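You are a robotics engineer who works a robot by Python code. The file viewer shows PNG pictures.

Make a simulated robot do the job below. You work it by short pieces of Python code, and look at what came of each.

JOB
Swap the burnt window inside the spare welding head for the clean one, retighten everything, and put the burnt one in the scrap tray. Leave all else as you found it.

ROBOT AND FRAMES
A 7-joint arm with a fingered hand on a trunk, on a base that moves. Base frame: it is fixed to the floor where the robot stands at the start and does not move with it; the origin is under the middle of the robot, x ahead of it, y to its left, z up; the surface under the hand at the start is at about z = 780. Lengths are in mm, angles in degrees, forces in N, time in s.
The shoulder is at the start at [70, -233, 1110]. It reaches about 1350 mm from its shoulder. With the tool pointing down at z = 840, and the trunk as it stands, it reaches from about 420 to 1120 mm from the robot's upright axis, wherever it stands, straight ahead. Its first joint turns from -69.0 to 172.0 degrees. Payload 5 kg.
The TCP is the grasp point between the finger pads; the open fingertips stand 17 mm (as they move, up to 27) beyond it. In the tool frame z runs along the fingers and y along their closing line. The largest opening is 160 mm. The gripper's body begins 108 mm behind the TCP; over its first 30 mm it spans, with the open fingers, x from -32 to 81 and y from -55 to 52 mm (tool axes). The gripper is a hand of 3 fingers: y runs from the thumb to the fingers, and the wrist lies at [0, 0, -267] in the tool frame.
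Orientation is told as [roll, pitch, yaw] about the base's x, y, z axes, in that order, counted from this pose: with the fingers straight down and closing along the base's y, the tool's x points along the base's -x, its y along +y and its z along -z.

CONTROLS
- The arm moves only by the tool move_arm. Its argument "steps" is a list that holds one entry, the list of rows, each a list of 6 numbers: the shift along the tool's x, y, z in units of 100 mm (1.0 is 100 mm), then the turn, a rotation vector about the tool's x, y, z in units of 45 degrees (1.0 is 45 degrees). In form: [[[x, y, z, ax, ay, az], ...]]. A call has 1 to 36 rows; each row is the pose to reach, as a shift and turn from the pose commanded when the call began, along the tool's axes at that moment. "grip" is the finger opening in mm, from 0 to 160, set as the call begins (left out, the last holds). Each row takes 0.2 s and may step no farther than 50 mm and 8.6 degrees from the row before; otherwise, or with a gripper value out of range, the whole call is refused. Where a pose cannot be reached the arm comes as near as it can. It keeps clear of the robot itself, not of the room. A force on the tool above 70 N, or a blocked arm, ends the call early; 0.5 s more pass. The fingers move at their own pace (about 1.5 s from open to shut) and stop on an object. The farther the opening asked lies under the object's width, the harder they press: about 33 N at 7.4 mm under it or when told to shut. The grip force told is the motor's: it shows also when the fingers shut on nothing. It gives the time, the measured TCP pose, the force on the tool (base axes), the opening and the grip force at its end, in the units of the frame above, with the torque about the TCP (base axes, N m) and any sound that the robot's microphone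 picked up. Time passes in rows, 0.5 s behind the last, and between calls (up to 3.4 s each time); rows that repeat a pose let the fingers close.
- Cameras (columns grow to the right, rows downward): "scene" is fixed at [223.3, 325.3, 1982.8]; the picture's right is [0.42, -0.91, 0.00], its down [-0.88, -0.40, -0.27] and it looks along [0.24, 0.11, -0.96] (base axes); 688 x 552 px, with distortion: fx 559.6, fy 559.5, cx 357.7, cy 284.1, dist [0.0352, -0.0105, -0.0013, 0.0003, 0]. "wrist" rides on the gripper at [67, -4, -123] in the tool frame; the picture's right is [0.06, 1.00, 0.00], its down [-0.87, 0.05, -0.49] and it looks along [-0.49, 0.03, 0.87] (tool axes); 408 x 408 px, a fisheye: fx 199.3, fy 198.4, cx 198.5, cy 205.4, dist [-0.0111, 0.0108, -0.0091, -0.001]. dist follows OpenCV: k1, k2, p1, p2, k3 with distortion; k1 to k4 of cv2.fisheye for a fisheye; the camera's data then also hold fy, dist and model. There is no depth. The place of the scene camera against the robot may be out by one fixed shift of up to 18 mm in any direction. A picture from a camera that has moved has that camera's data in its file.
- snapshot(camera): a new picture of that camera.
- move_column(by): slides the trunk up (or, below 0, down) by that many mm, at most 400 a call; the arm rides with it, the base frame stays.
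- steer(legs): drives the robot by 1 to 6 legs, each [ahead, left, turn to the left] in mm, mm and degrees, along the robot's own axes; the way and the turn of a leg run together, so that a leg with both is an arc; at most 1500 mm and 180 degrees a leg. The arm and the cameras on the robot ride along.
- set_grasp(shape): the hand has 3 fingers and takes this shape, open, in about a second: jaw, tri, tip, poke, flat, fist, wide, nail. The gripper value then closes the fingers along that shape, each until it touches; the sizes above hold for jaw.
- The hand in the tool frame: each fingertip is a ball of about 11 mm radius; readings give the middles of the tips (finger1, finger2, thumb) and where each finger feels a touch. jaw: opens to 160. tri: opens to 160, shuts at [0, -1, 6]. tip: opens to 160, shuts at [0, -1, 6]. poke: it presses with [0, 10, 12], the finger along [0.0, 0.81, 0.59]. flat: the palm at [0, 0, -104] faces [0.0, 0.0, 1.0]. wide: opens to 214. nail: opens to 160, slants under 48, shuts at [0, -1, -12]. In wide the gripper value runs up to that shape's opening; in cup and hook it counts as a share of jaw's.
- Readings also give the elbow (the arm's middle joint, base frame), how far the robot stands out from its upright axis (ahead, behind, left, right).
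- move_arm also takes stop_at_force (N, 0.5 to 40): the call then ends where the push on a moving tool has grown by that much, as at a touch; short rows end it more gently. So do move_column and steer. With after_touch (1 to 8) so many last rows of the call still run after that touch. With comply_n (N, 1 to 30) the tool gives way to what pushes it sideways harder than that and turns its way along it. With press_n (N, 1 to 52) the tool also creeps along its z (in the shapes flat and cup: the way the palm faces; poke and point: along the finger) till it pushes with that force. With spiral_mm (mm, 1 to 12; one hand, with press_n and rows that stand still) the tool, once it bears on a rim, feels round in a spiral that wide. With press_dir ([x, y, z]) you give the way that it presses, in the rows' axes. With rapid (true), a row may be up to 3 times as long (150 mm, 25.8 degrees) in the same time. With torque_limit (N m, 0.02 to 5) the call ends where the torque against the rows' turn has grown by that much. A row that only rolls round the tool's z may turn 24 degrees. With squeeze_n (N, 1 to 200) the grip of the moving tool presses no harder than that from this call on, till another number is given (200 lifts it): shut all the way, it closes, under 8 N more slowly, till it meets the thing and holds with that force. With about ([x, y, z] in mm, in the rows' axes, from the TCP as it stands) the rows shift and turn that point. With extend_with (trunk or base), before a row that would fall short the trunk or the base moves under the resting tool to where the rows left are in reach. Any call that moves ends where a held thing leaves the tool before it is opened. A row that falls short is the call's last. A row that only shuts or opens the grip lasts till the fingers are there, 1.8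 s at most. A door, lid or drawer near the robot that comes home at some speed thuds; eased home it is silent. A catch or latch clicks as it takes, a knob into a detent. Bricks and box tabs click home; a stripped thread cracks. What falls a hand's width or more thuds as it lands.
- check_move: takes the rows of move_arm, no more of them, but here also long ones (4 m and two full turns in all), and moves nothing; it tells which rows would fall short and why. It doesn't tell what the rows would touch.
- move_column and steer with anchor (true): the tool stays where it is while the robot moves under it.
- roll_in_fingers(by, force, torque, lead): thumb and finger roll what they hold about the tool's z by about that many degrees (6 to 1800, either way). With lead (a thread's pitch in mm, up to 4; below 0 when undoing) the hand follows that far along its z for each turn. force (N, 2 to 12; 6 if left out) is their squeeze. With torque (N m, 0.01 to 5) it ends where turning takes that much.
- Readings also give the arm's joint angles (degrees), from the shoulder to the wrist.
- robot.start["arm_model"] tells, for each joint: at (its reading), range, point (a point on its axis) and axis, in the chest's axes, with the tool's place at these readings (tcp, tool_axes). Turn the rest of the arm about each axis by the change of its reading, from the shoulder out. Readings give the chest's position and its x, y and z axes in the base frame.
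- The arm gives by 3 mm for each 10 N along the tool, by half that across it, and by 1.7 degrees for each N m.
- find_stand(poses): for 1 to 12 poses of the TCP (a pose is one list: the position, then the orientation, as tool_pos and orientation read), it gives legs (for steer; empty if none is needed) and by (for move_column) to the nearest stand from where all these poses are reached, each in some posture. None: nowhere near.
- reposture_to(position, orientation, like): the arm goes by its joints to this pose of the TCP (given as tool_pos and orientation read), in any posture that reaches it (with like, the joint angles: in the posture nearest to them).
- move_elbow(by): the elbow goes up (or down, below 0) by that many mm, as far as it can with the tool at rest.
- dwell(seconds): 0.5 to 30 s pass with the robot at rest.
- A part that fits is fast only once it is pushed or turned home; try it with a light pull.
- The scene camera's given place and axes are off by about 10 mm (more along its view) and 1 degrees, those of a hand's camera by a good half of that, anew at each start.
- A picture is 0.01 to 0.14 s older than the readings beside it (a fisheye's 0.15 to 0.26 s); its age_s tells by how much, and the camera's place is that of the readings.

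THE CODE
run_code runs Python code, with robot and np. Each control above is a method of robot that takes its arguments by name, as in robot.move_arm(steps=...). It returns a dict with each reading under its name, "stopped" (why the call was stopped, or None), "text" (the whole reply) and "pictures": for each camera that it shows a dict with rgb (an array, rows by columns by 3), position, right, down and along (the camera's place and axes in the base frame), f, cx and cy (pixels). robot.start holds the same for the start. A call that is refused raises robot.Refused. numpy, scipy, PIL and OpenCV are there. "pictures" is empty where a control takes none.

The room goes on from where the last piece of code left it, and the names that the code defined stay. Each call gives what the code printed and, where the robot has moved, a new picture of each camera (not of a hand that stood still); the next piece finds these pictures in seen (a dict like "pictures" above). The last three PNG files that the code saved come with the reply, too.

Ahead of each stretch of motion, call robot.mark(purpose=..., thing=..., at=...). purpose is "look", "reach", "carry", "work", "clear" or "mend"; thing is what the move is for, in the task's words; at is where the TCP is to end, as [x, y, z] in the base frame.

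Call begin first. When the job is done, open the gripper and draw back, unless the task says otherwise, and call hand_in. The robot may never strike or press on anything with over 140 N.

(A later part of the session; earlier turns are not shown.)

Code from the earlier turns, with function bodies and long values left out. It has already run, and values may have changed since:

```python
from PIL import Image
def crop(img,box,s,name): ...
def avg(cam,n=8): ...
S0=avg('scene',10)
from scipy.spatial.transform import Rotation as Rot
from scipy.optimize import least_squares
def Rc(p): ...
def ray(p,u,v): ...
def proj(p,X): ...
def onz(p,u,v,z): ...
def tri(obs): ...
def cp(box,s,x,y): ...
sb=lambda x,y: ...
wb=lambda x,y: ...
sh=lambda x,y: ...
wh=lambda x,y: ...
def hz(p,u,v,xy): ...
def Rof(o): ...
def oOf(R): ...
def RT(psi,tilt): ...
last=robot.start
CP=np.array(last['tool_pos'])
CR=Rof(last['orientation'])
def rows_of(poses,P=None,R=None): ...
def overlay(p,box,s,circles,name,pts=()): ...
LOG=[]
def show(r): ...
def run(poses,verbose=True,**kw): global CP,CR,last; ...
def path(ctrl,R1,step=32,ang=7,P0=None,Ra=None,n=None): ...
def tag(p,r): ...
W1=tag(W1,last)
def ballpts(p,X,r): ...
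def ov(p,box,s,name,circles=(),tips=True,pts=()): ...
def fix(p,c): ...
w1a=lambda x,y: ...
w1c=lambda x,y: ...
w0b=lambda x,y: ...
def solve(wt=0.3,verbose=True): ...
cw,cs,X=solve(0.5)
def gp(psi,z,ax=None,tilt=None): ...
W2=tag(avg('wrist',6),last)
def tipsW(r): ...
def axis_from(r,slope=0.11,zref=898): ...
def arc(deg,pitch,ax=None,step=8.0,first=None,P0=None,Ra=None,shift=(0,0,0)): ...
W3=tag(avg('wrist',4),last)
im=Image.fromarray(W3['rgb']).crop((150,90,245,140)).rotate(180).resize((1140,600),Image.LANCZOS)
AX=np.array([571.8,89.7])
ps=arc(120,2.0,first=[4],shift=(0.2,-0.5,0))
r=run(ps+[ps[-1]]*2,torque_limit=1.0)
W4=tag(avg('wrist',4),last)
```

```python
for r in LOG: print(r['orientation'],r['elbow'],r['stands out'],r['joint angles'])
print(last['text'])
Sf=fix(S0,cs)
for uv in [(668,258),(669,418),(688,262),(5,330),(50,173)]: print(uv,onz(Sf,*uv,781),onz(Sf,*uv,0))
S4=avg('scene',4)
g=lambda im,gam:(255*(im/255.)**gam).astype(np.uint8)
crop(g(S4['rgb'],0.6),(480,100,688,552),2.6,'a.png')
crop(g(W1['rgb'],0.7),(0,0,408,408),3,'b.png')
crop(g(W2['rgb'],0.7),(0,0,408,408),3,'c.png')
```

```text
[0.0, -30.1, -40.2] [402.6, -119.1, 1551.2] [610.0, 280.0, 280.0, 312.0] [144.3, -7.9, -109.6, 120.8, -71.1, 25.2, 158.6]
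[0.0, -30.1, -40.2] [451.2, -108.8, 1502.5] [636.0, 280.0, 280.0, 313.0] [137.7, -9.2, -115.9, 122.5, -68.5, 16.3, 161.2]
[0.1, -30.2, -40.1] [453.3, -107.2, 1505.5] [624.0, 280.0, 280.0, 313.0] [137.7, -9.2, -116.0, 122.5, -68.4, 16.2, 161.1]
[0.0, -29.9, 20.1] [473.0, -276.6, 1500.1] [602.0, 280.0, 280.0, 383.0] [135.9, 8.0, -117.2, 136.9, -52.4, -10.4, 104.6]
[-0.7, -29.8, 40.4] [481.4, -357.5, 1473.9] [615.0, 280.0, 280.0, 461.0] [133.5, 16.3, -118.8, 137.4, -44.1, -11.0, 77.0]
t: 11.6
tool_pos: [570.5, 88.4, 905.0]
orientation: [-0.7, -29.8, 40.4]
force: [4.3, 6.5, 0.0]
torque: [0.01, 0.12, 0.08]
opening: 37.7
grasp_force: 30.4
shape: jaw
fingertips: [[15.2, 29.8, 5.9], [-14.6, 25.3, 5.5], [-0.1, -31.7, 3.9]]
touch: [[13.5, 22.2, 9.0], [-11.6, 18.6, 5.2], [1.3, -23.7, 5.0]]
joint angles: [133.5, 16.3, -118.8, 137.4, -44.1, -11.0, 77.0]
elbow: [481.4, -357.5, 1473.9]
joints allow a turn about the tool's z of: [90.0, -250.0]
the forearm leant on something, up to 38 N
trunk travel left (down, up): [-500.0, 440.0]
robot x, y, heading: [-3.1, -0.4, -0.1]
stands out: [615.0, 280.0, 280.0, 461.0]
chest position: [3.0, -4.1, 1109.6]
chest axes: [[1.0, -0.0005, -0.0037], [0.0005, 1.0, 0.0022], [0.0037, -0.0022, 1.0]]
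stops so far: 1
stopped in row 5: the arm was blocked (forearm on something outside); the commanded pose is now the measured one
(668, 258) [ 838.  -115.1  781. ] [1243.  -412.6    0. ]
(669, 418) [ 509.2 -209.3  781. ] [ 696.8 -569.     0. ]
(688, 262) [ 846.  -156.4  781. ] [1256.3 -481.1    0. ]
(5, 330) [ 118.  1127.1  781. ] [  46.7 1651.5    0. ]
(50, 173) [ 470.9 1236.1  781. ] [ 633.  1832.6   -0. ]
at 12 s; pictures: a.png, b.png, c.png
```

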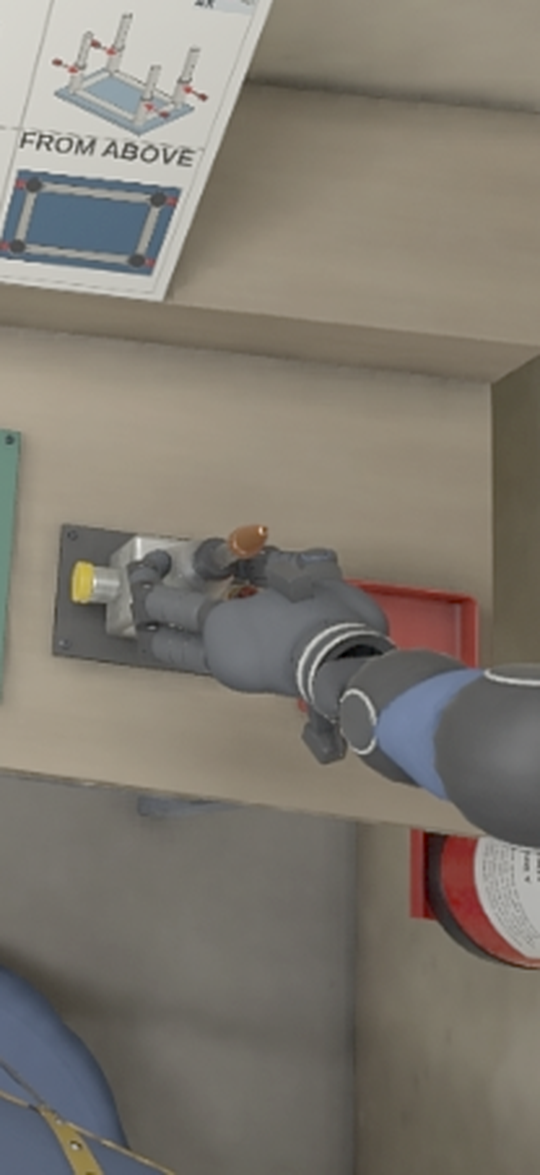

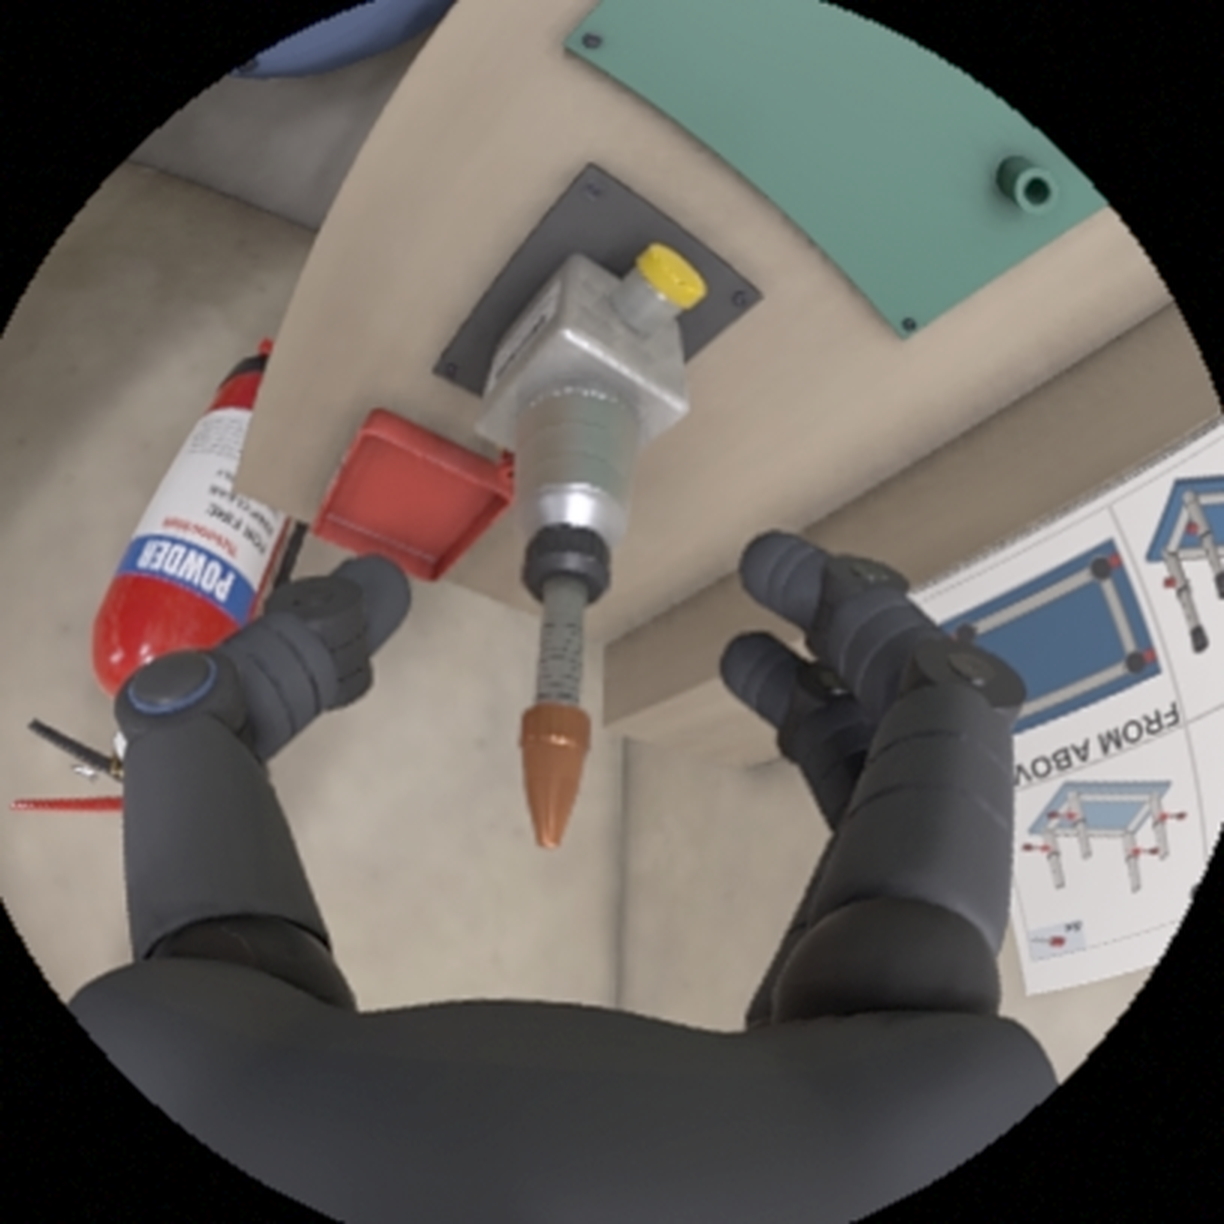

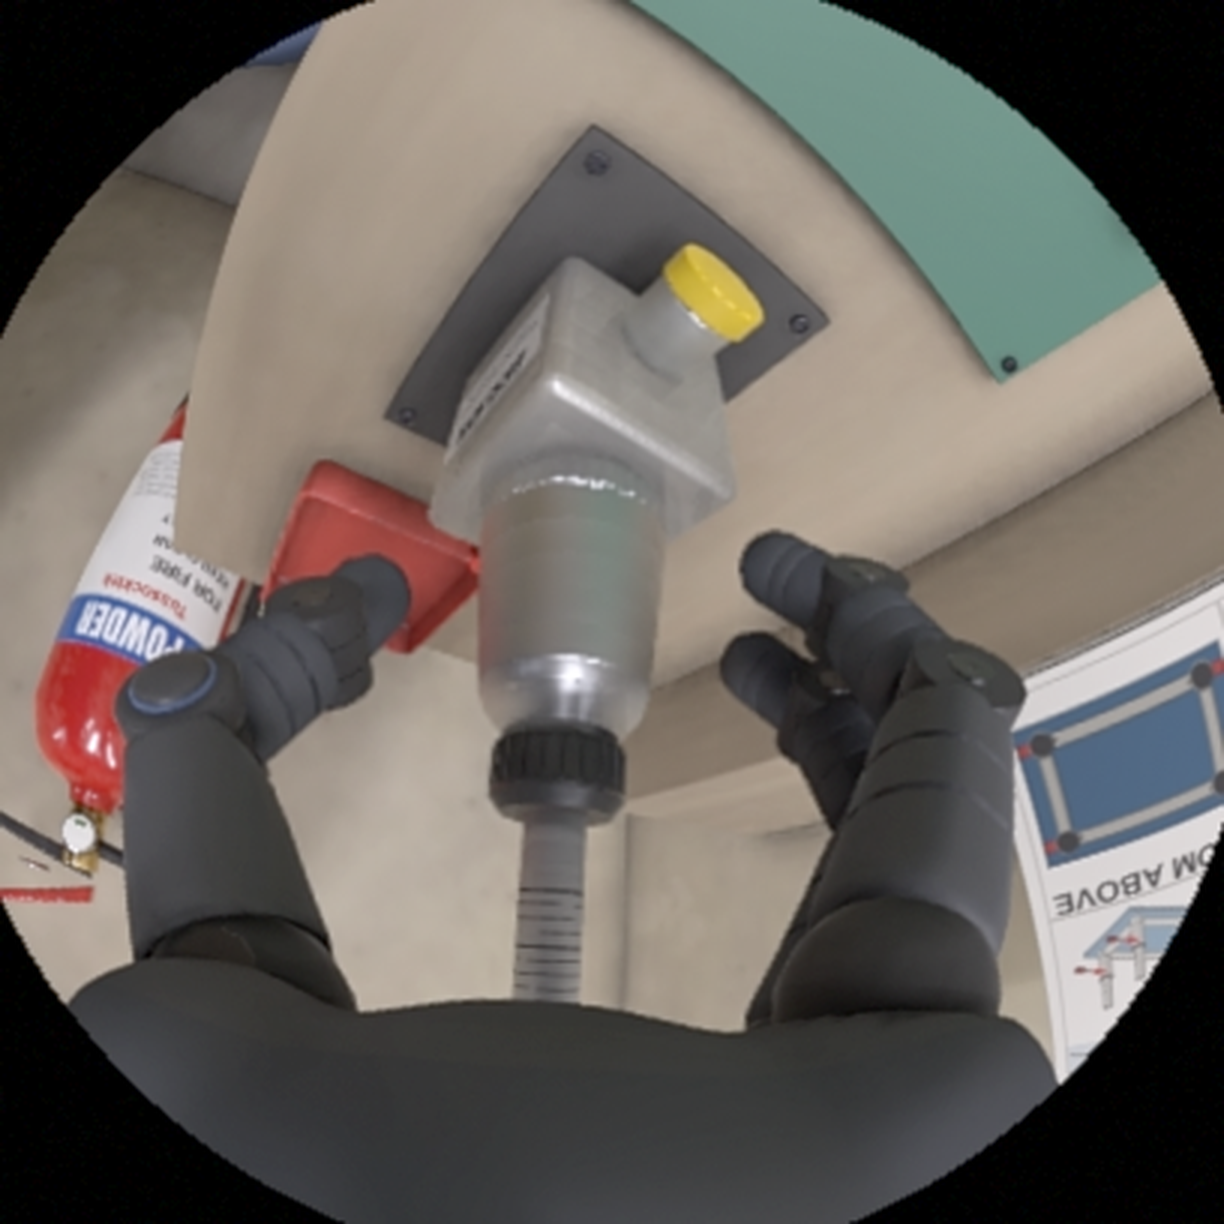

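```python
for uv in [(617,420),(616,480),(615,550)]: 
    q=onz(Sf,*uv,0); print(uv,q,q[:2]@[0.276,-0.961])
AX=np.array([571.5,89.6])
def sm(x): x=np.clip(x,0,1); return 3*x*x-2*x**3
def swing(psi1,N=16):
    out=[]
    for s in np.arange(1,N+1)/N:
        out.append(gp(40.4+(psi1-40.4)*(0.6*s+0.4*sm(s)),900+42*sm(s/0.5),tilt=30*(1-sm((s-0.25)/0.75))))
    return out
for psi1 in(-30,-45,-60):
    ps=swing(psi1)
    ps2=[gp(a,942,tilt=0) for a in np.arange(psi1+40,300,20)]
    print(psi1,robot.check_move(steps=[rows_of(ps+ps2)])['text'])
ps=swing(-45)
for p,R in ps:
    q=R.T@(np.array([*AX,1036])-p); q2=R.T@(np.array([*AX,1010])-p); print(q,q2)
```

```text
(617, 420) [ 620.4 -414.8    0. ] 569.9000906206543
(616, 480) [ 435.4 -466.9    0. ] 568.8467235472751
(615, 550) [ 232.5 -524.     0. ] 567.6767273932827
-30 would fall short: row 28, 29, 30, 31 (row 28: joint 5, 7 at its end (1 is at the shoulder); short by 2.0 mm and 71.0 degrees; another posture of the arm reaches the last pose; with extend_with the robot looks for a place from which the rows are in reach)
fingertips at the last pose, as now bent (base frame): [[592.0, 114.0, 941.0], [599.0, 85.0, 941.0], [540.0, 79.0, 943.0]]
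-45 would fall short: row 29, 30, 31, 32 (row 29: joint 5, 7 at its end (1 is at the shoulder); short by 2.0 mm and 66.0 degrees; another posture of the arm reaches the last pose; with extend_with the robot looks for a place from which the rows are in reach)
fingertips at the last pose, as now bent (base frame): [[590.0, 116.0, 941.0], [599.0, 87.0, 941.0], [541.0, 77.0, 943.0]]
-60 would fall short: row 30, 31, 32 (row 30: joint 5, 7 at its end (1 is at the shoulder); short by 2.0 mm and 60.0 degrees; another posture of the arm reaches the last pose; with extend_with the robot looks for a place from which the rows are in reach)
fingertips at the last pose, as now bent (base frame): [[596.0, 110.0, 941.0], [597.0, 80.0, 941.0], [538.0, 85.0, 943.0]]
[ -67.1   -0.  -110.7] [-54.1  -0.  -88.2]
[ -64.7    0.  -106.6] [-51.7   0.  -84.1]
[ -61.4    0.  -100.8] [-48.4   0.  -78.3]
[-57.5   0.  -94.1] [-44.5   0.  -71.6]
[-52.7   0.  -88. ] [-39.9   0.  -65.3]
[-46.9   0.  -83.5] [-34.7   0.  -60.5]
[-41.   -0.  -81.1] [-29.8  -0.  -57.6]
[-35.6   0.  -81.5] [-25.7   0.  -57.4]
[-30.2  -0.  -83.5] [-21.8  -0.  -58.9]
[-24.3   0.  -85.3] [-17.6   0.  -60.2]
[-18.4   0.  -86.7] [-13.3   0.  -61.2]
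[-12.7   0.  -87.6] [ -9.2   0.  -61.9]
[ -7.7   0.  -88.2] [ -5.6   0.  -62.3]
[ -3.6  -0.  -88.4] [ -2.6  -0.  -62.4]
[ -1.    0.  -88.5] [ -0.7   0.  -62.5]
[  0.    0.  -88.5] [  0.    0.  -62.5]
at 12 s; pictures: scene, wrist
```

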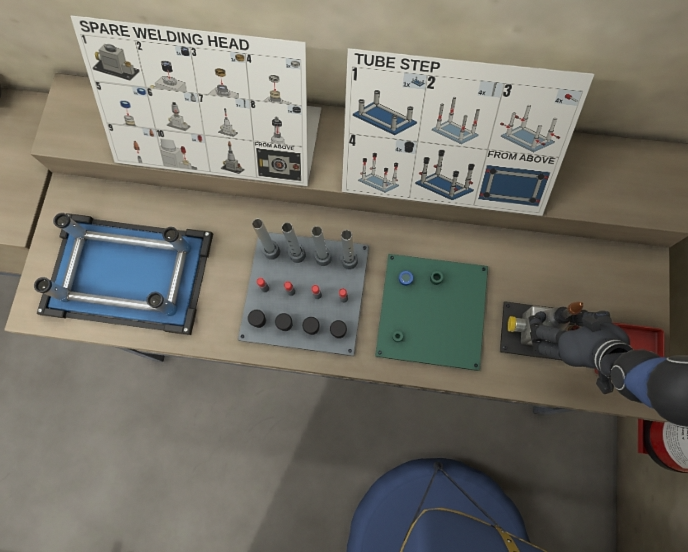

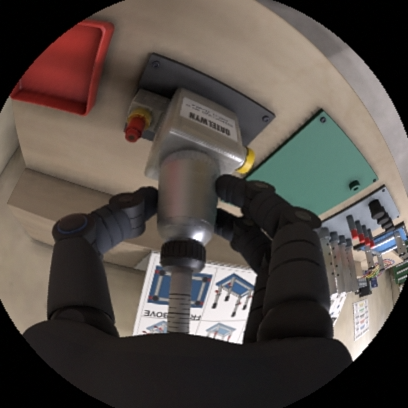

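```python
am=robot.start['arm_model']; Q0=np.array(am['at']); PT=np.array(am['point']); AXS=np.array(am['axis']); AXS/=np.linalg.norm(AXS,axis=1)[:,None]
RNG=np.array(am['range'])
def fk(q,chest=(3,-1,1110)):
    R=np.eye(3);t=np.zeros(3);el=None
    for i in range(7):
        if i==3: el=R@PT[3]+t
        Ri=Rot.from_rotvec(AXS[i]*(q[i]-Q0[i]),degrees=True).as_matrix(); t=R@(PT[i]-Ri@PT[i])+t; R=R@Ri
    C=Rot.from_euler('y',0.2,degrees=True).as_matrix()
    return C@(R@np.array(am['tcp'])+t)+chest, C@R@np.array(am['tool_axes']).T, C@el+chest
p,R,el=fk(last['joint angles']); print(p,oOf(R),el)
nW=np.array([0.276,-0.961,0])
def family(P,R,q0,chest=(3,-1,1110)):
    for j3 in np.arange(-140,-70,7.):
        def f(x):
            q=np.r_[x[:2],j3,x[2:]];p,Rr,_=fk(q,chest);return np.r_[p-P,Rot.from_matrix(Rr.T@R).as_rotvec()*300]
        s=least_squares(f,np.delete(q0,2));q=np.r_[s.x[:2],j3,s.x[2:]];el=fk(q,chest)[2]
        print(q,el,round(el@nW),round(s.cost,2),'ok' if ((q>RNG[:,0])&(q<RNG[:,1])).all() else '')
q0=np.array([130,0,-110,115,-80,25,90.])
print('head');family(*gp(0,942,tilt=0),q0)
print('head high');family(*gp(0,1020,tilt=0),q0)
print('tray centre',onz(Sf,630,352,790))
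print('tray');family(np.array([590,-80,830]),RT(0,0),q0)
print('mat');family(np.array([500,260,860]),RT(0,0),q0)
```

```text
[565.1  91.6 908.9] [ -0.9 -29.9  40.5] [ 478.3 -359.  1475.3]
head
[ 153.3   -3.7 -140.   119.8  -17.4   35.7  117.6] [ 344.9 -172.2 1597.1] 261 0.0 ok
[ 148.1    1.5 -133.   119.5  -29.2   34.7  114.2] [ 386.9 -220.4 1574.6] 319 0.0 ok
[ 142.6    5.8 -126.   119.1  -40.1   33.3  111.3] [ 427.  -259.6 1543.7] 367 0.0 ok
[ 136.9    9.2 -119.   118.6  -50.1   31.5  108.7] [ 464.1 -290.4 1506.9] 407 0.0 ok
[ 131.    11.8 -112.   118.1  -59.4   29.5  106.6] [ 497.8 -313.2 1465.7] 438 0.0 ok
[ 125.    13.5 -105.   117.5  -68.1   27.2  104.8] [ 527.9 -329.  1421.4] 462 0.0 ok
[119.   14.6 -98.  116.9 -76.4  24.7 103.4] [ 554.3 -338.2 1374.8] 478 0.0 ok
[113.   14.9 -91.  116.3 -84.3  22.1 102.3] [ 576.9 -341.2 1326.4] 487 0.0 
[107.   14.6 -84.  115.6 -92.   19.3 101.6] [ 595.9 -338.2 1276.7] 489 0.0 
[101.1  13.5 -77.  114.9 -99.6  16.3 101.2] [ 610.9 -329.  1225.9] 485 0.0 
head high
[ 159.6   -2.2 -140.   117.5  -15.8   44.2  117.5] [ 290.2 -187.2 1626. ] 260 0.0 ok
[ 154.7    2.7 -133.   117.2  -27.9   43.2  113.6] [ 331.4 -231.9 1608.3] 314 0.0 ok
[ 149.5    6.7 -126.   116.7  -39.    41.8  110.2] [ 372.4 -268.3 1583.1] 361 0.0 ok
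[ 143.9    9.9 -119.   116.2  -49.3   40.   107.2] [ 411.8 -296.8 1552.1] 399 0.0 ok
[ 138.3   12.3 -112.   115.6  -58.9   37.8  104.7] [ 448.9 -318.1 1516.7] 430 0.0 ok
[ 132.5   13.9 -105.   115.   -67.8   35.5  102.7] [ 483.3 -332.6 1477.9] 453 0.0 ok
[126.6  14.9 -98.  114.3 -76.1  32.8 101. ] [ 514.6 -341.  1436.4] 470 0.0 ok
[120.8  15.1 -91.  113.6 -84.1  30.   99.8] [ 542.8 -343.5 1392.9] 480 0.0 
[114.9  14.8 -84.  112.8 -91.7  27.   98.9] [ 567.6 -340.3 1347.6] 484 0.0 
[109.1  13.8 -77.  112.1 -99.2  23.8  98.5] [ 589.  -331.2 1300.9] 481 0.0 
tray centre [604.2 -97.3 790. ]
tray
[ 136.4   16.7 -140.   127.3  -39.3   18.3   98.7] [ 464.6 -371.4 1485.8] 485 0.0 ok
[ 131.7   21.3 -133.   127.   -48.    17.2   97.2] [ 483.3 -411.5 1446.7] 529 0.0 ok
[ 126.7   25.  -126.   126.7  -55.9   16.    96. ] [ 499.8 -442.8 1405.3] 563 0.0 ok
[ 121.5   27.9 -119.   126.4  -63.2   14.7   94.9] [ 514.1 -466.8 1363. ] 590 0.0 ok
[ 116.1   30.1 -112.   126.1  -70.1   13.3   94. ] [ 526.5 -484.3 1320.4] 611 0.0 ok
[ 110.7   31.6 -105.   125.8  -76.5   12.    93.3] [ 537.1 -496.3 1277.9] 625 0.0 ok
[105.2  32.5 -98.  125.5 -82.7  10.5  92.8] [ 546.2 -503.4 1235.4] 635 0.0 ok
[ 99.6  32.8 -91.  125.1 -88.7   9.1  92.4] [ 553.8 -506.  1193. ] 639 0.0 
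[ 94.1  32.6 -84.  124.8 -94.7   7.5  92.1] [ 560.2 -504.2 1150.4] 639 0.0 
[  88.6   31.8  -77.   124.4 -100.8    5.9   92. ] [ 565.2 -497.8 1107.6] 634 0.0 
mat
[ 158.6  -28.9 -140.   113.5    7.5   31.3  141.5] [ 270.    59.9 1546.9] 17 0.0 
[ 151.1  -21.8 -133.   113.5   -8.8   31.3  135.7] [ 337.8    0.8 1545.9] 93 0.0 ok
[ 143.5  -16.  -126.   113.2  -23.8   30.1  130.4] [ 401.9  -48.6 1524.8] 158 0.0 ok
[ 135.9  -11.6 -119.   112.6  -37.6   28.1  125.7] [ 459.4  -87.9 1488.5] 211 0.0 ok
[ 128.3   -8.3 -112.   111.9  -50.2   25.4  121.8] [ 509.1 -117.5 1441.2] 253 0.0 ok
[ 120.7   -6.  -105.   111.   -61.7   22.1  118.5] [ 550.  -138.  1385.9] 284 0.0 ok
[113.2  -4.7 -98.  110.  -72.5  18.3 115.9] [ 582.  -150.  1325.4] 305 0.0 ok
[105.7  -4.3 -91.  109.  -82.7  14.1 114. ] [ 604.9 -153.9 1261.4] 315 0.0 ok
[ 98.3  -4.7 -84.  107.9 -92.4   9.5 112.8] [ 618.5 -150.  1195.6] 315 0.0 
[  91.    -6.   -77.   106.8 -102.     4.7  112.4] [ 622.8 -138.2 1129.5] 305 0.0
at 12 s; pictures: none, as the robot has not moved
```

```python
ps=swing(-50,14)
for end in (150,190,210,230,250,270):
    ps2=[gp(a,942,tilt=0) for a in np.linspace(-50,end,17)[1:]]
    r=robot.check_move(steps=[rows_of(ps+ps2)]); print(end,r['text'])
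print(r.keys())
```

```text
150 every row is in reach
fingertips at the last pose, as now bent (base frame): [[568.0, 58.0, 941.0], [544.0, 76.0, 941.0], [586.0, 118.0, 943.0]]
190 every row is in reach
fingertips at the last pose, as now bent (base frame): [[590.0, 64.0, 941.0], [559.0, 63.0, 941.0], [564.0, 122.0, 943.0]]
210 every row is in reach
fingertips at the last pose, as now bent (base frame): [[597.0, 73.0, 941.0], [569.0, 61.0, 941.0], [554.0, 118.0, 943.0]]
230 would fall short: row 30 (row 30: joint 5, 7 at its end (1 is at the shoulder); short by 1.0 mm and 72.0 degrees; another posture of the arm reaches the last pose; with extend_with the robot looks for a place from which the rows are in reach)
fingertips at the last pose, as now bent (base frame): [[602.0, 83.0, 941.0], [579.0, 63.0, 941.0], [545.0, 111.0, 943.0]]
250 would fall short: row 29, 30 (row 29: joint 5, 7 at its end (1 is at the shoulder); short by 3.0 mm and 70.0 degrees; another posture of the arm reaches the last pose; with extend_with the robot looks for a place from which the rows are in reach)
fingertips at the last pose, as now bent (base frame): [[602.0, 94.0, 941.0], [588.0, 68.0, 941.0], [540.0, 101.0, 943.0]]
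270 would fall short: row 28, 29, 30 (row 28: joint 5, 7 at its end (1 is at the shoulder); short by 2.0 mm and 71.0 degrees; another posture of the arm reaches the last pose; with extend_with the robot looks for a place from which the rows are in reach)
fingertips at the last pose, as now bent (base frame): [[599.0, 105.0, 941.0], [595.0, 75.0, 941.0], [538.0, 90.0, 943.0]]
dict_keys(['stopped', 'text', 'would fall short', 'fingertips at the last pose, as now bent (base frame)', 'pictures'])
at 12 s; pictures: scene, wrist
```

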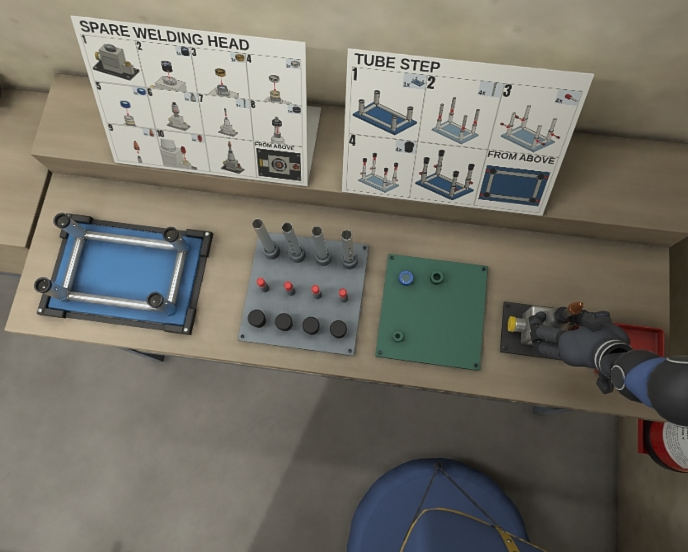

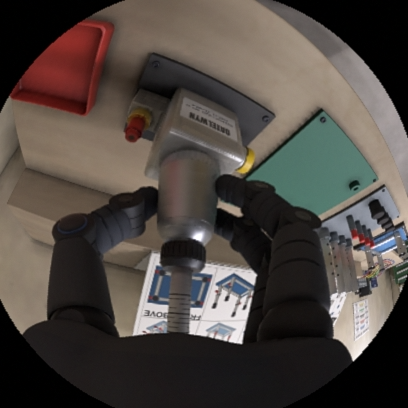

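```python
def rows_of(poses,P=None,R=None):
    P=CP if P is None else P; R=CR if R is None else R
    out=[];prev=np.zeros(3)
    for p,r in poses:
        v=Rot.from_matrix(R.T@r).as_rotvec(degrees=True);n=np.linalg.norm(v)
        if n>1e-6:
            v=min([v+k*360*v/n for k in(-1,0,1)],key=lambda w:np.linalg.norm(w-prev))
        prev=v; out.append([*(R.T@(np.array(p)-P)/100).tolist(),*(v/45).tolist()])
    return out
def show(r):
    print({k:r.get(k) for k in ('stopped','t','tool_pos','orientation','force','torque','opening','grasp_force','fingertips','joint angles')},'elbow',r['elbow'],round(np.array(r['elbow'])@nW))
    extra={k:v for k,v in r.items() if k not in robot.start}
    if extra: print(extra)
ps=swing(-45,15)
robot.mark(purpose='reach',thing='lock nut on the cone',at=ps[-1][0].tolist())
r=run([(CP,CR)]+ps,grip=62)
W5=tag(avg('wrist',4),last); ax=AX
ov(fix(W5,cw),(80,100,320,340),5,'a.png',[(*ax,878,26),(*ax,922,21),(*ax,934,15),(*ax,948,15),(*ax,997,11)])
```

```text
{'stopped': None, 't': 16.4, 'tool_pos': [570.5, 89.9, 948.0], 'orientation': [0.1, -0.1, -45.1], 'force': [-0.1, -0.1, 0.2], 'torque': [0.03, 0.02, 0.0], 'opening': 62.5, 'grasp_force': 0.0, 'fingertips': [[15.6, 40.0, 5.3], [-14.9, 41.3, 5.5], [0.0, -42.9, 5.2]], 'joint angles': [133.1, 11.0, -113.2, 118.9, -57.1, 30.0, 153.2]} elbow [486.9, -303.6, 1476.8] 426
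{"joints allow a turn about the tool's z of": [20.0, -330.0], 'the forearm leant on something, up to 21 N': '', 'stops so far': 1}
at 16 s; pictures: scene, wrist, a.png
```

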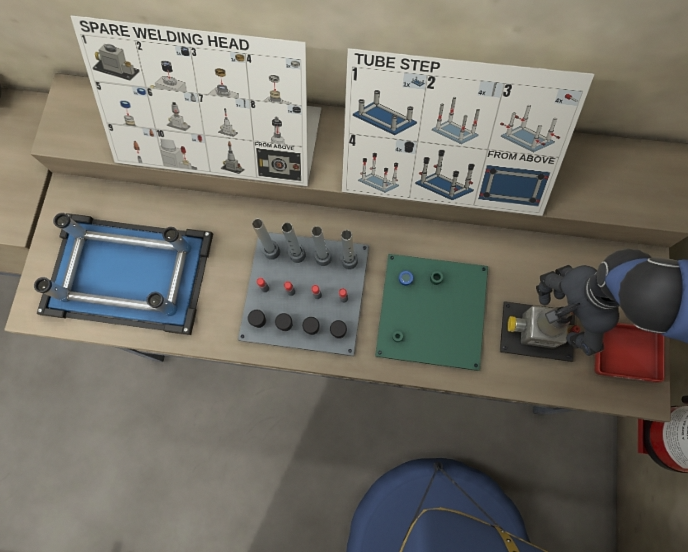

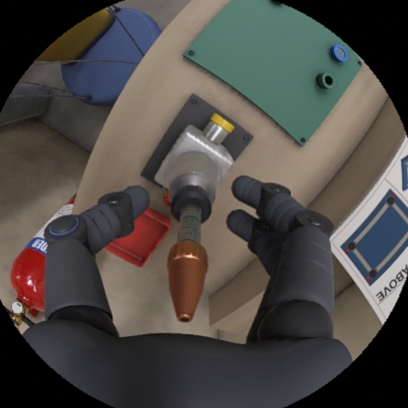

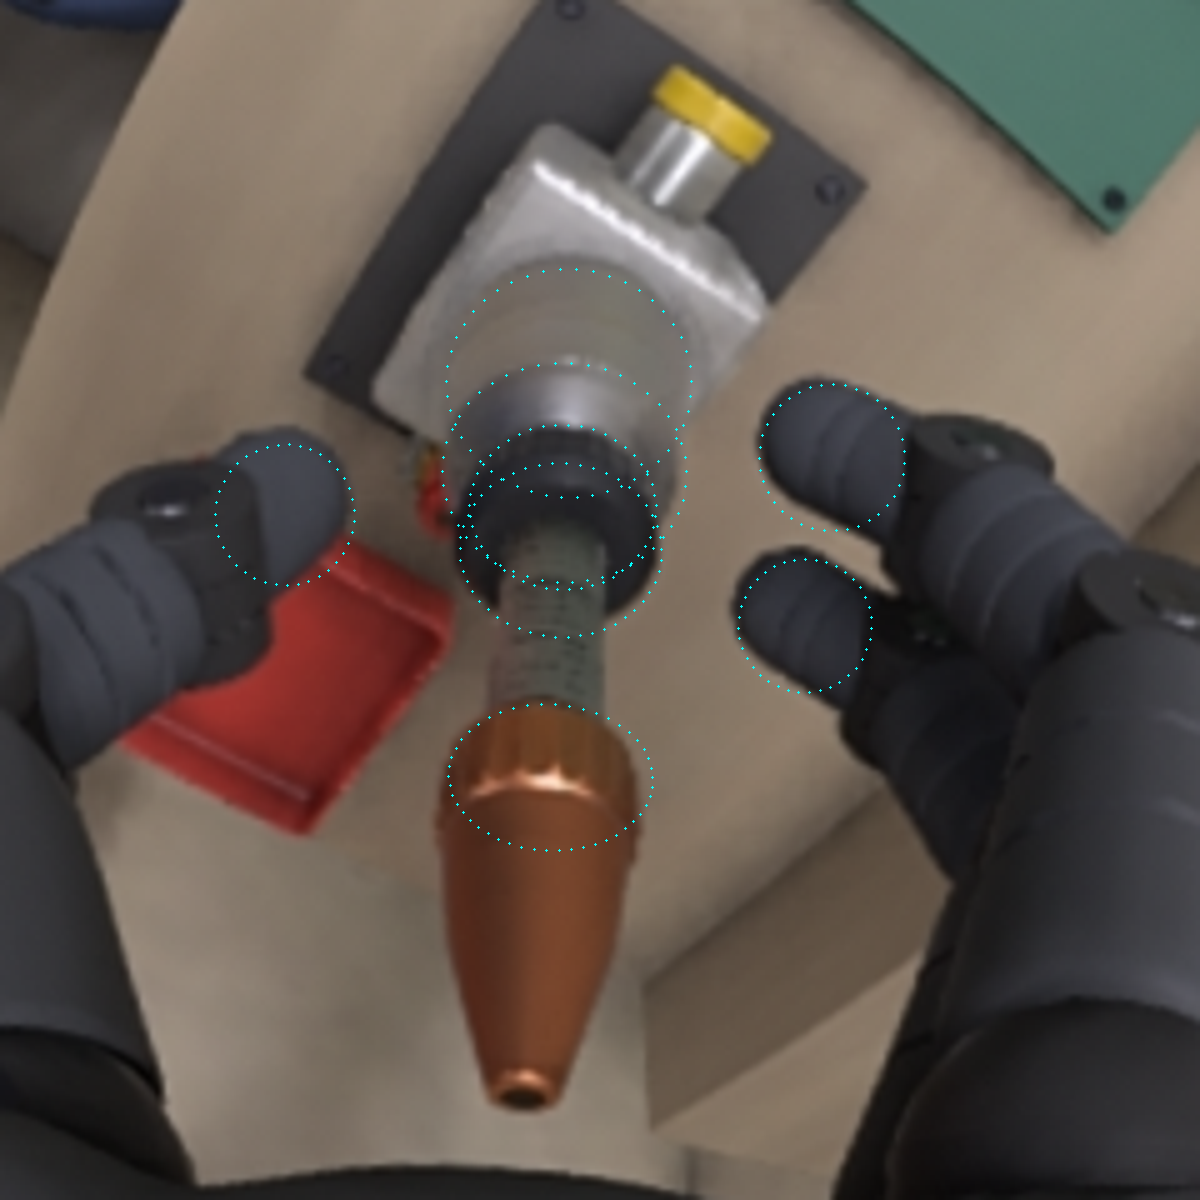

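```python
robot.mark(purpose='mend',thing='elbow away from the wall',at=CP.tolist())
r=robot.move_elbow(by=80); last=r; show(r)
robot.mark(purpose='reach',thing='lock nut on the cone',at=CP.tolist())
r=run([(CP,CR)]*2,grip=0,squeeze_n=25)
print(tipsW(r),axis_from(r,0))
W6=tag(avg('wrist',4),last); crop(W6['rgb'],(80,100,320,340),4,'a.png')
```

```text
{'stopped': None, 't': 17.6, 'tool_pos': [568.7, 90.5, 947.3], 'orientation': [0.1, -0.3, -44.9], 'force': [-0.3, -0.1, 0.1], 'torque': [0.03, 0.01, -0.02], 'opening': 62.5, 'grasp_force': 0.2, 'fingertips': [[15.6, 40.0, 5.3], [-14.9, 41.3, 5.5], [0.0, -42.9, 5.2]], 'joint angles': [145.5, 4.0, -128.3, 119.9, -35.8, 33.8, 158.2]} elbow [405.4, -240.6, 1558.9] 343
{'stops so far': 1}
{'stopped': None, 't': 19.9, 'tool_pos': [568.7, 90.7, 944.9], 'orientation': [0.0, -0.1, -44.9], 'force': [-1.7, -1.5, -0.1], 'torque': [0.02, -0.01, 0.01], 'opening': 21.5, 'grasp_force': 25.1, 'fingertips': [[14.9, 19.4, 6.6], [-14.8, 21.1, 6.4], [0.4, -21.6, 5.0]], 'joint angles': [145.4, 4.1, -128.3, 120.0, -35.8, 33.7, 158.1]} elbow [408.3, -244.2, 1556.9] 347
{'mean force': [-0.26, -0.25, 0.17], 'touch': [[9.9, 13.3, 6.2], [-12.6, 13.4, 6.7], [0.5, -13.0, 4.3]], "joints allow a turn about the tool's z of": [20.0, -330.0], 'stops so far': 1}
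[[571.8 115.  938.3]
 [594.1  95.2 938.5]
 [553.2  75.7 939.9]] [570.8  91.4  23.6]
at 20 s; pictures: scene, wrist, a.png
```

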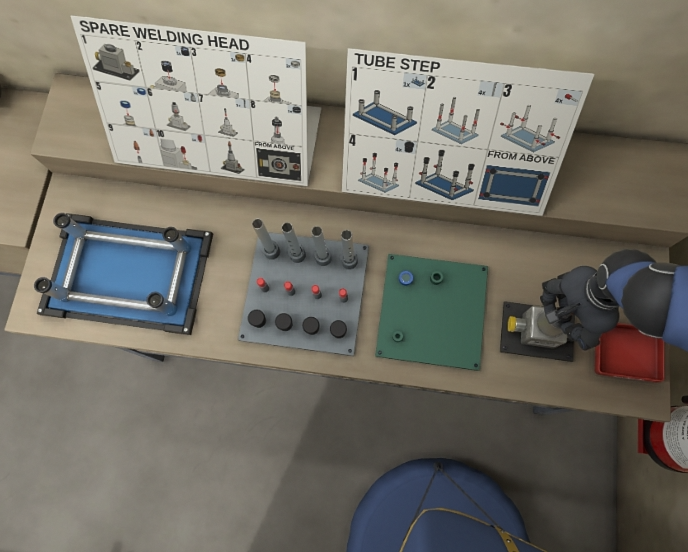

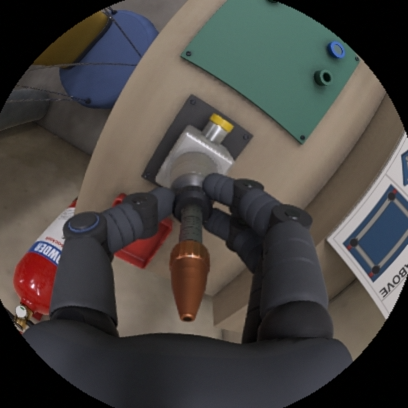

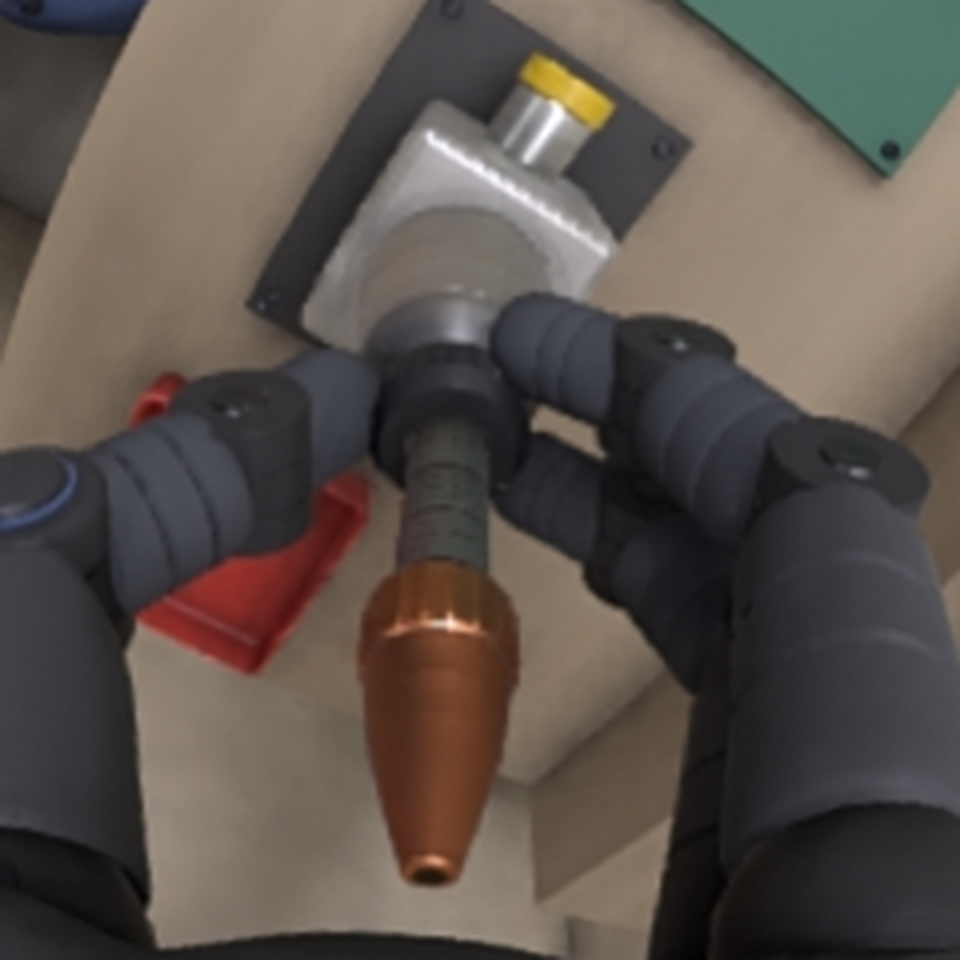

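```python
off=np.array([-0.5,1.6,0]); ax=(CP+CR@off)[:2]; print(CP,ax)
robot.mark(purpose='work',thing='cone of the spare welding head (unscrew)',at=CP.tolist())
ps=arc(90,2.5,ax=ax,step=15,first=[5,10])
r=run(ps+[ps[-1]]*2,torque_limit=0.25)
print(CP,axis_from(r,0))
W7=tag(avg('wrist',4),last); crop(W7['rgb'],(80,100,320,340),4,'a.png')
```

```text
[571.5  89.6 947.5] [573.   90.4]
{'stopped': None, 't': 21.9, 'tool_pos': [572.6, 88.0, 945.8], 'orientation': [0.1, 0.3, 44.9], 'force': [0.2, -5.2, -0.1], 'torque': [0.0, 0.0, -0.06], 'opening': 21.3, 'grasp_force': 24.8, 'fingertips': [[15.6, 18.2, 5.1], [-14.4, 20.1, 5.9], [0.4, -21.6, 5.0]], 'joint angles': [144.5, 4.7, -127.6, 119.5, -37.3, 34.0, 67.5]} elbow [415.0, -249.4, 1555.7] 354
{'mean force': [-0.3, -4.63, -0.1], 'touch': [[8.6, 13.3, 6.1], [-11.2, 13.9, 6.3], [0.2, -12.5, 4.4]], "joints allow a turn about the tool's z of": [110.0, -240.0], 'stops so far': 1}
[573.8  88.9 948.1] [571.8  89.4  23.2]
at 22 s; pictures: scene, wrist, a.png
```

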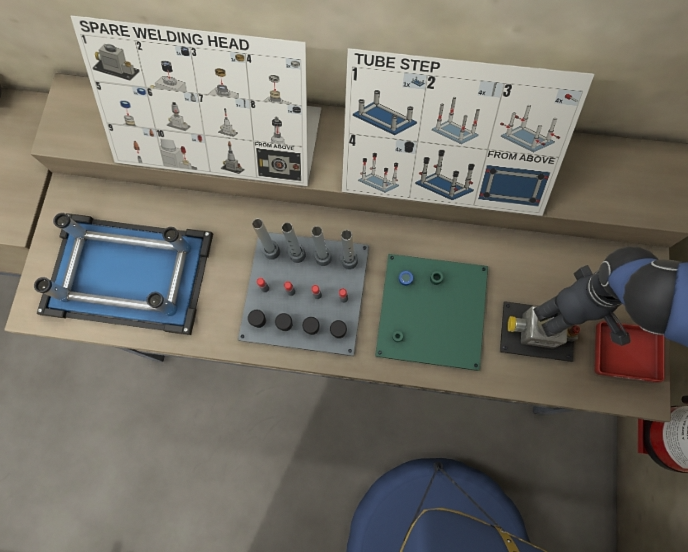

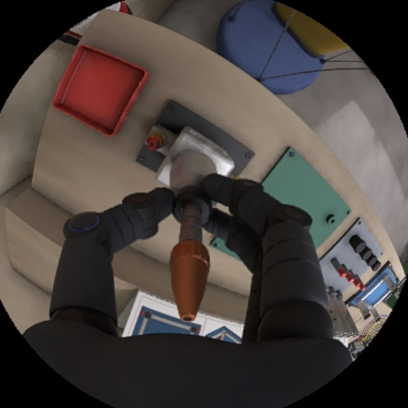

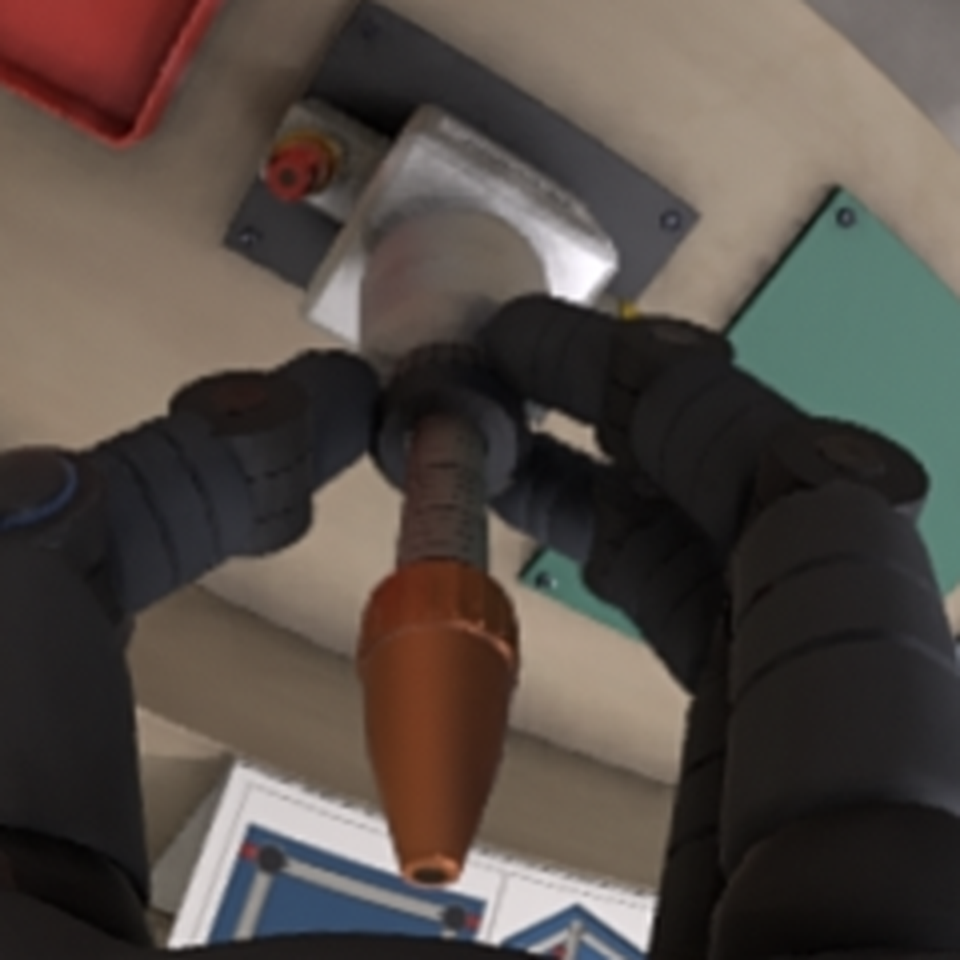

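```python
def arc2(deg,pitch,ax,step=18,first=(6,12),shift=(0,0,0),dz=0):
    # shift is a correction in the tool's present place, taken up early and turned along
    s=np.sign(deg); angs=list(np.cumsum(first)); a=angs[-1] if angs else 0
    n=int(np.ceil((abs(deg)-a)/step)); angs+=list(np.linspace(a,abs(deg),n+1)[1:])
    c=np.array([ax[0],ax[1],0.]); out=[]
    for i,a in enumerate(angs):
        Z=Rot.from_euler('z',s*a,degrees=True).as_matrix(); w=min(1,(i+1)/3)
        out.append((c+Z@(CP+w*np.array(shift)-c)+np.array([0,0,pitch*s*a/360+w*dz]),Z@CR))
    return out
AXC=np.array([573.3,90.0])
ps=arc2(210,2.5,AXC,shift=(0,-0.7,0),dz=1.2)
r=run(ps+[ps[-1]]*2,torque_limit=0.25)
print(CP,axis_from(r,0))
W8=tag(avg('wrist',4),last); crop(W8['rgb'],(80,100,320,340),4,'a.png')
```

```text
{'stopped': None, 't': 25.1, 'tool_pos': [571.2, 93.0, 948.6], 'orientation': [-0.3, 0.0, -105.0], 'force': [-2.6, 0.8, -3.4], 'torque': [0.04, 0.01, -0.07], 'opening': 20.2, 'grasp_force': 25.2, 'fingertips': [[15.6, 18.2, 5.1], [-15.4, 21.5, 6.7], [0.1, -21.2, 4.6]], 'joint angles': [145.0, 4.3, -127.8, 119.5, -36.4, 34.3, -142.1]} elbow [410.1, -247.7, 1555.7] 351
{'mean force': [-1.61, 1.3, -1.98], 'touch': [[9.9, 13.9, 6.1], [-10.6, 13.2, 6.1], [-0.1, -12.4, 4.7]], "joints allow a turn about the tool's z of": [320.0, -30.0], 'stops so far': 1}
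[572.   91.3 950.8] [572.9  90.7  23.6]
at 25 s; pictures: scene, wrist, a.png
```

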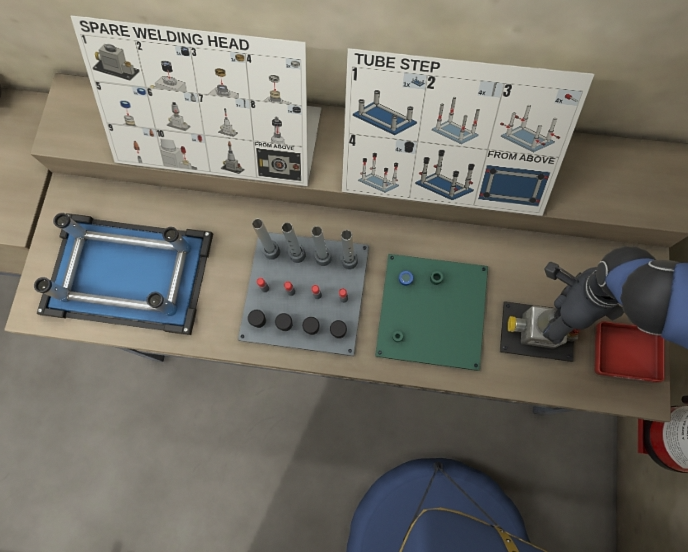

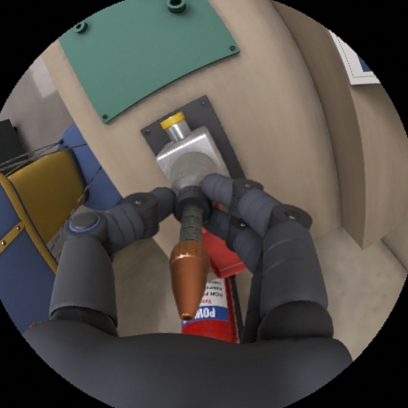

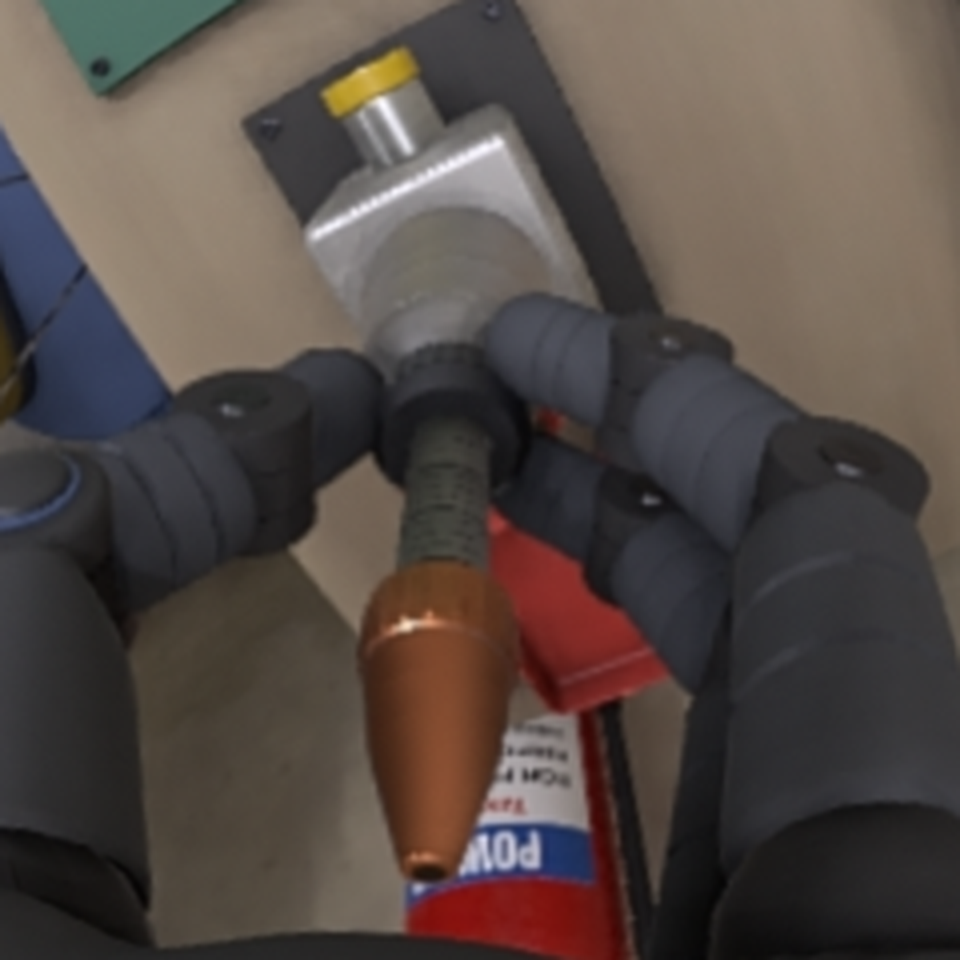

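```python
turned=380
def regrip(deg,dz=0,sq=25,opening=42,shift=(0,0,0)):
    ps=arc2(deg,0,AXC,step=23.5,first=(10,),dz=dz,shift=shift)
    run([(CP,CR)]+ps,verbose=False,grip=opening)
    return run([(CP,CR)]*2,verbose=False,grip=0,squeeze_n=sq)
r=regrip(-300,dz=-0.3); show(r)
ps=arc2(300,3.0,AXC,dz=1.5,step=20)
r=run(ps+[ps[-1]]*2,torque_limit=0.25); turned+=300
print(CP,axis_from(r,0))
W9=tag(avg('wrist',4),last); crop(W9['rgb'],(80,100,320,340),4,'a.png')
```

```text
{'stopped': None, 't': 31.2, 'tool_pos': [570.6, 90.8, 950.8], 'orientation': [0.0, 0.2, -44.9], 'force': [-0.8, 1.1, -0.8], 'torque': [0.04, -0.05, 0.01], 'opening': 20.6, 'grasp_force': 17.5, 'fingertips': [[14.7, 17.7, 5.7], [-15.7, 19.6, 5.9], [-0.2, -23.0, 4.2]], 'joint angles': [124.3, 13.7, -102.9, 117.9, -69.9, 27.2, 150.2]} elbow [532.3, -330.4, 1415.5] 464
{'mean force': [0.01, 0.16, 0.05], 'touch': [[9.5, 13.6, 6.3], [-10.8, 13.0, 6.0], [-0.4, -15.3, 4.4]], "joints allow a turn about the tool's z of": [20.0, -330.0], 'stops so far': 1}
{'stopped': None, 't': 35.1, 'tool_pos': [570.1, 93.9, 953.0], 'orientation': [0.1, -0.1, -105.0], 'force': [1.8, -0.1, -1.7], 'torque': [0.0, -0.09, 0.01], 'opening': 19.8, 'grasp_force': 25.6, 'fingertips': [[15.0, 17.7, 5.3], [-15.7, 19.6, 5.9], [-0.2, -21.7, 3.7]], 'joint angles': [144.9, 4.5, -127.1, 119.4, -37.5, 34.3, -142.2]} elbow [412.3, -245.5, 1557.8] 350
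{'mean force': [2.48, -1.32, -2.26], 'touch': [[9.0, 12.7, 5.5], [-11.0, 13.8, 4.9], [-0.6, -14.4, 4.3]], "joints allow a turn about the tool's z of": [320.0, -30.0], 'stops so far': 1}
[572.   91.3 954.5] [571.1  92.2  23.1]
at 35 s; pictures: scene, wrist, a.png
```

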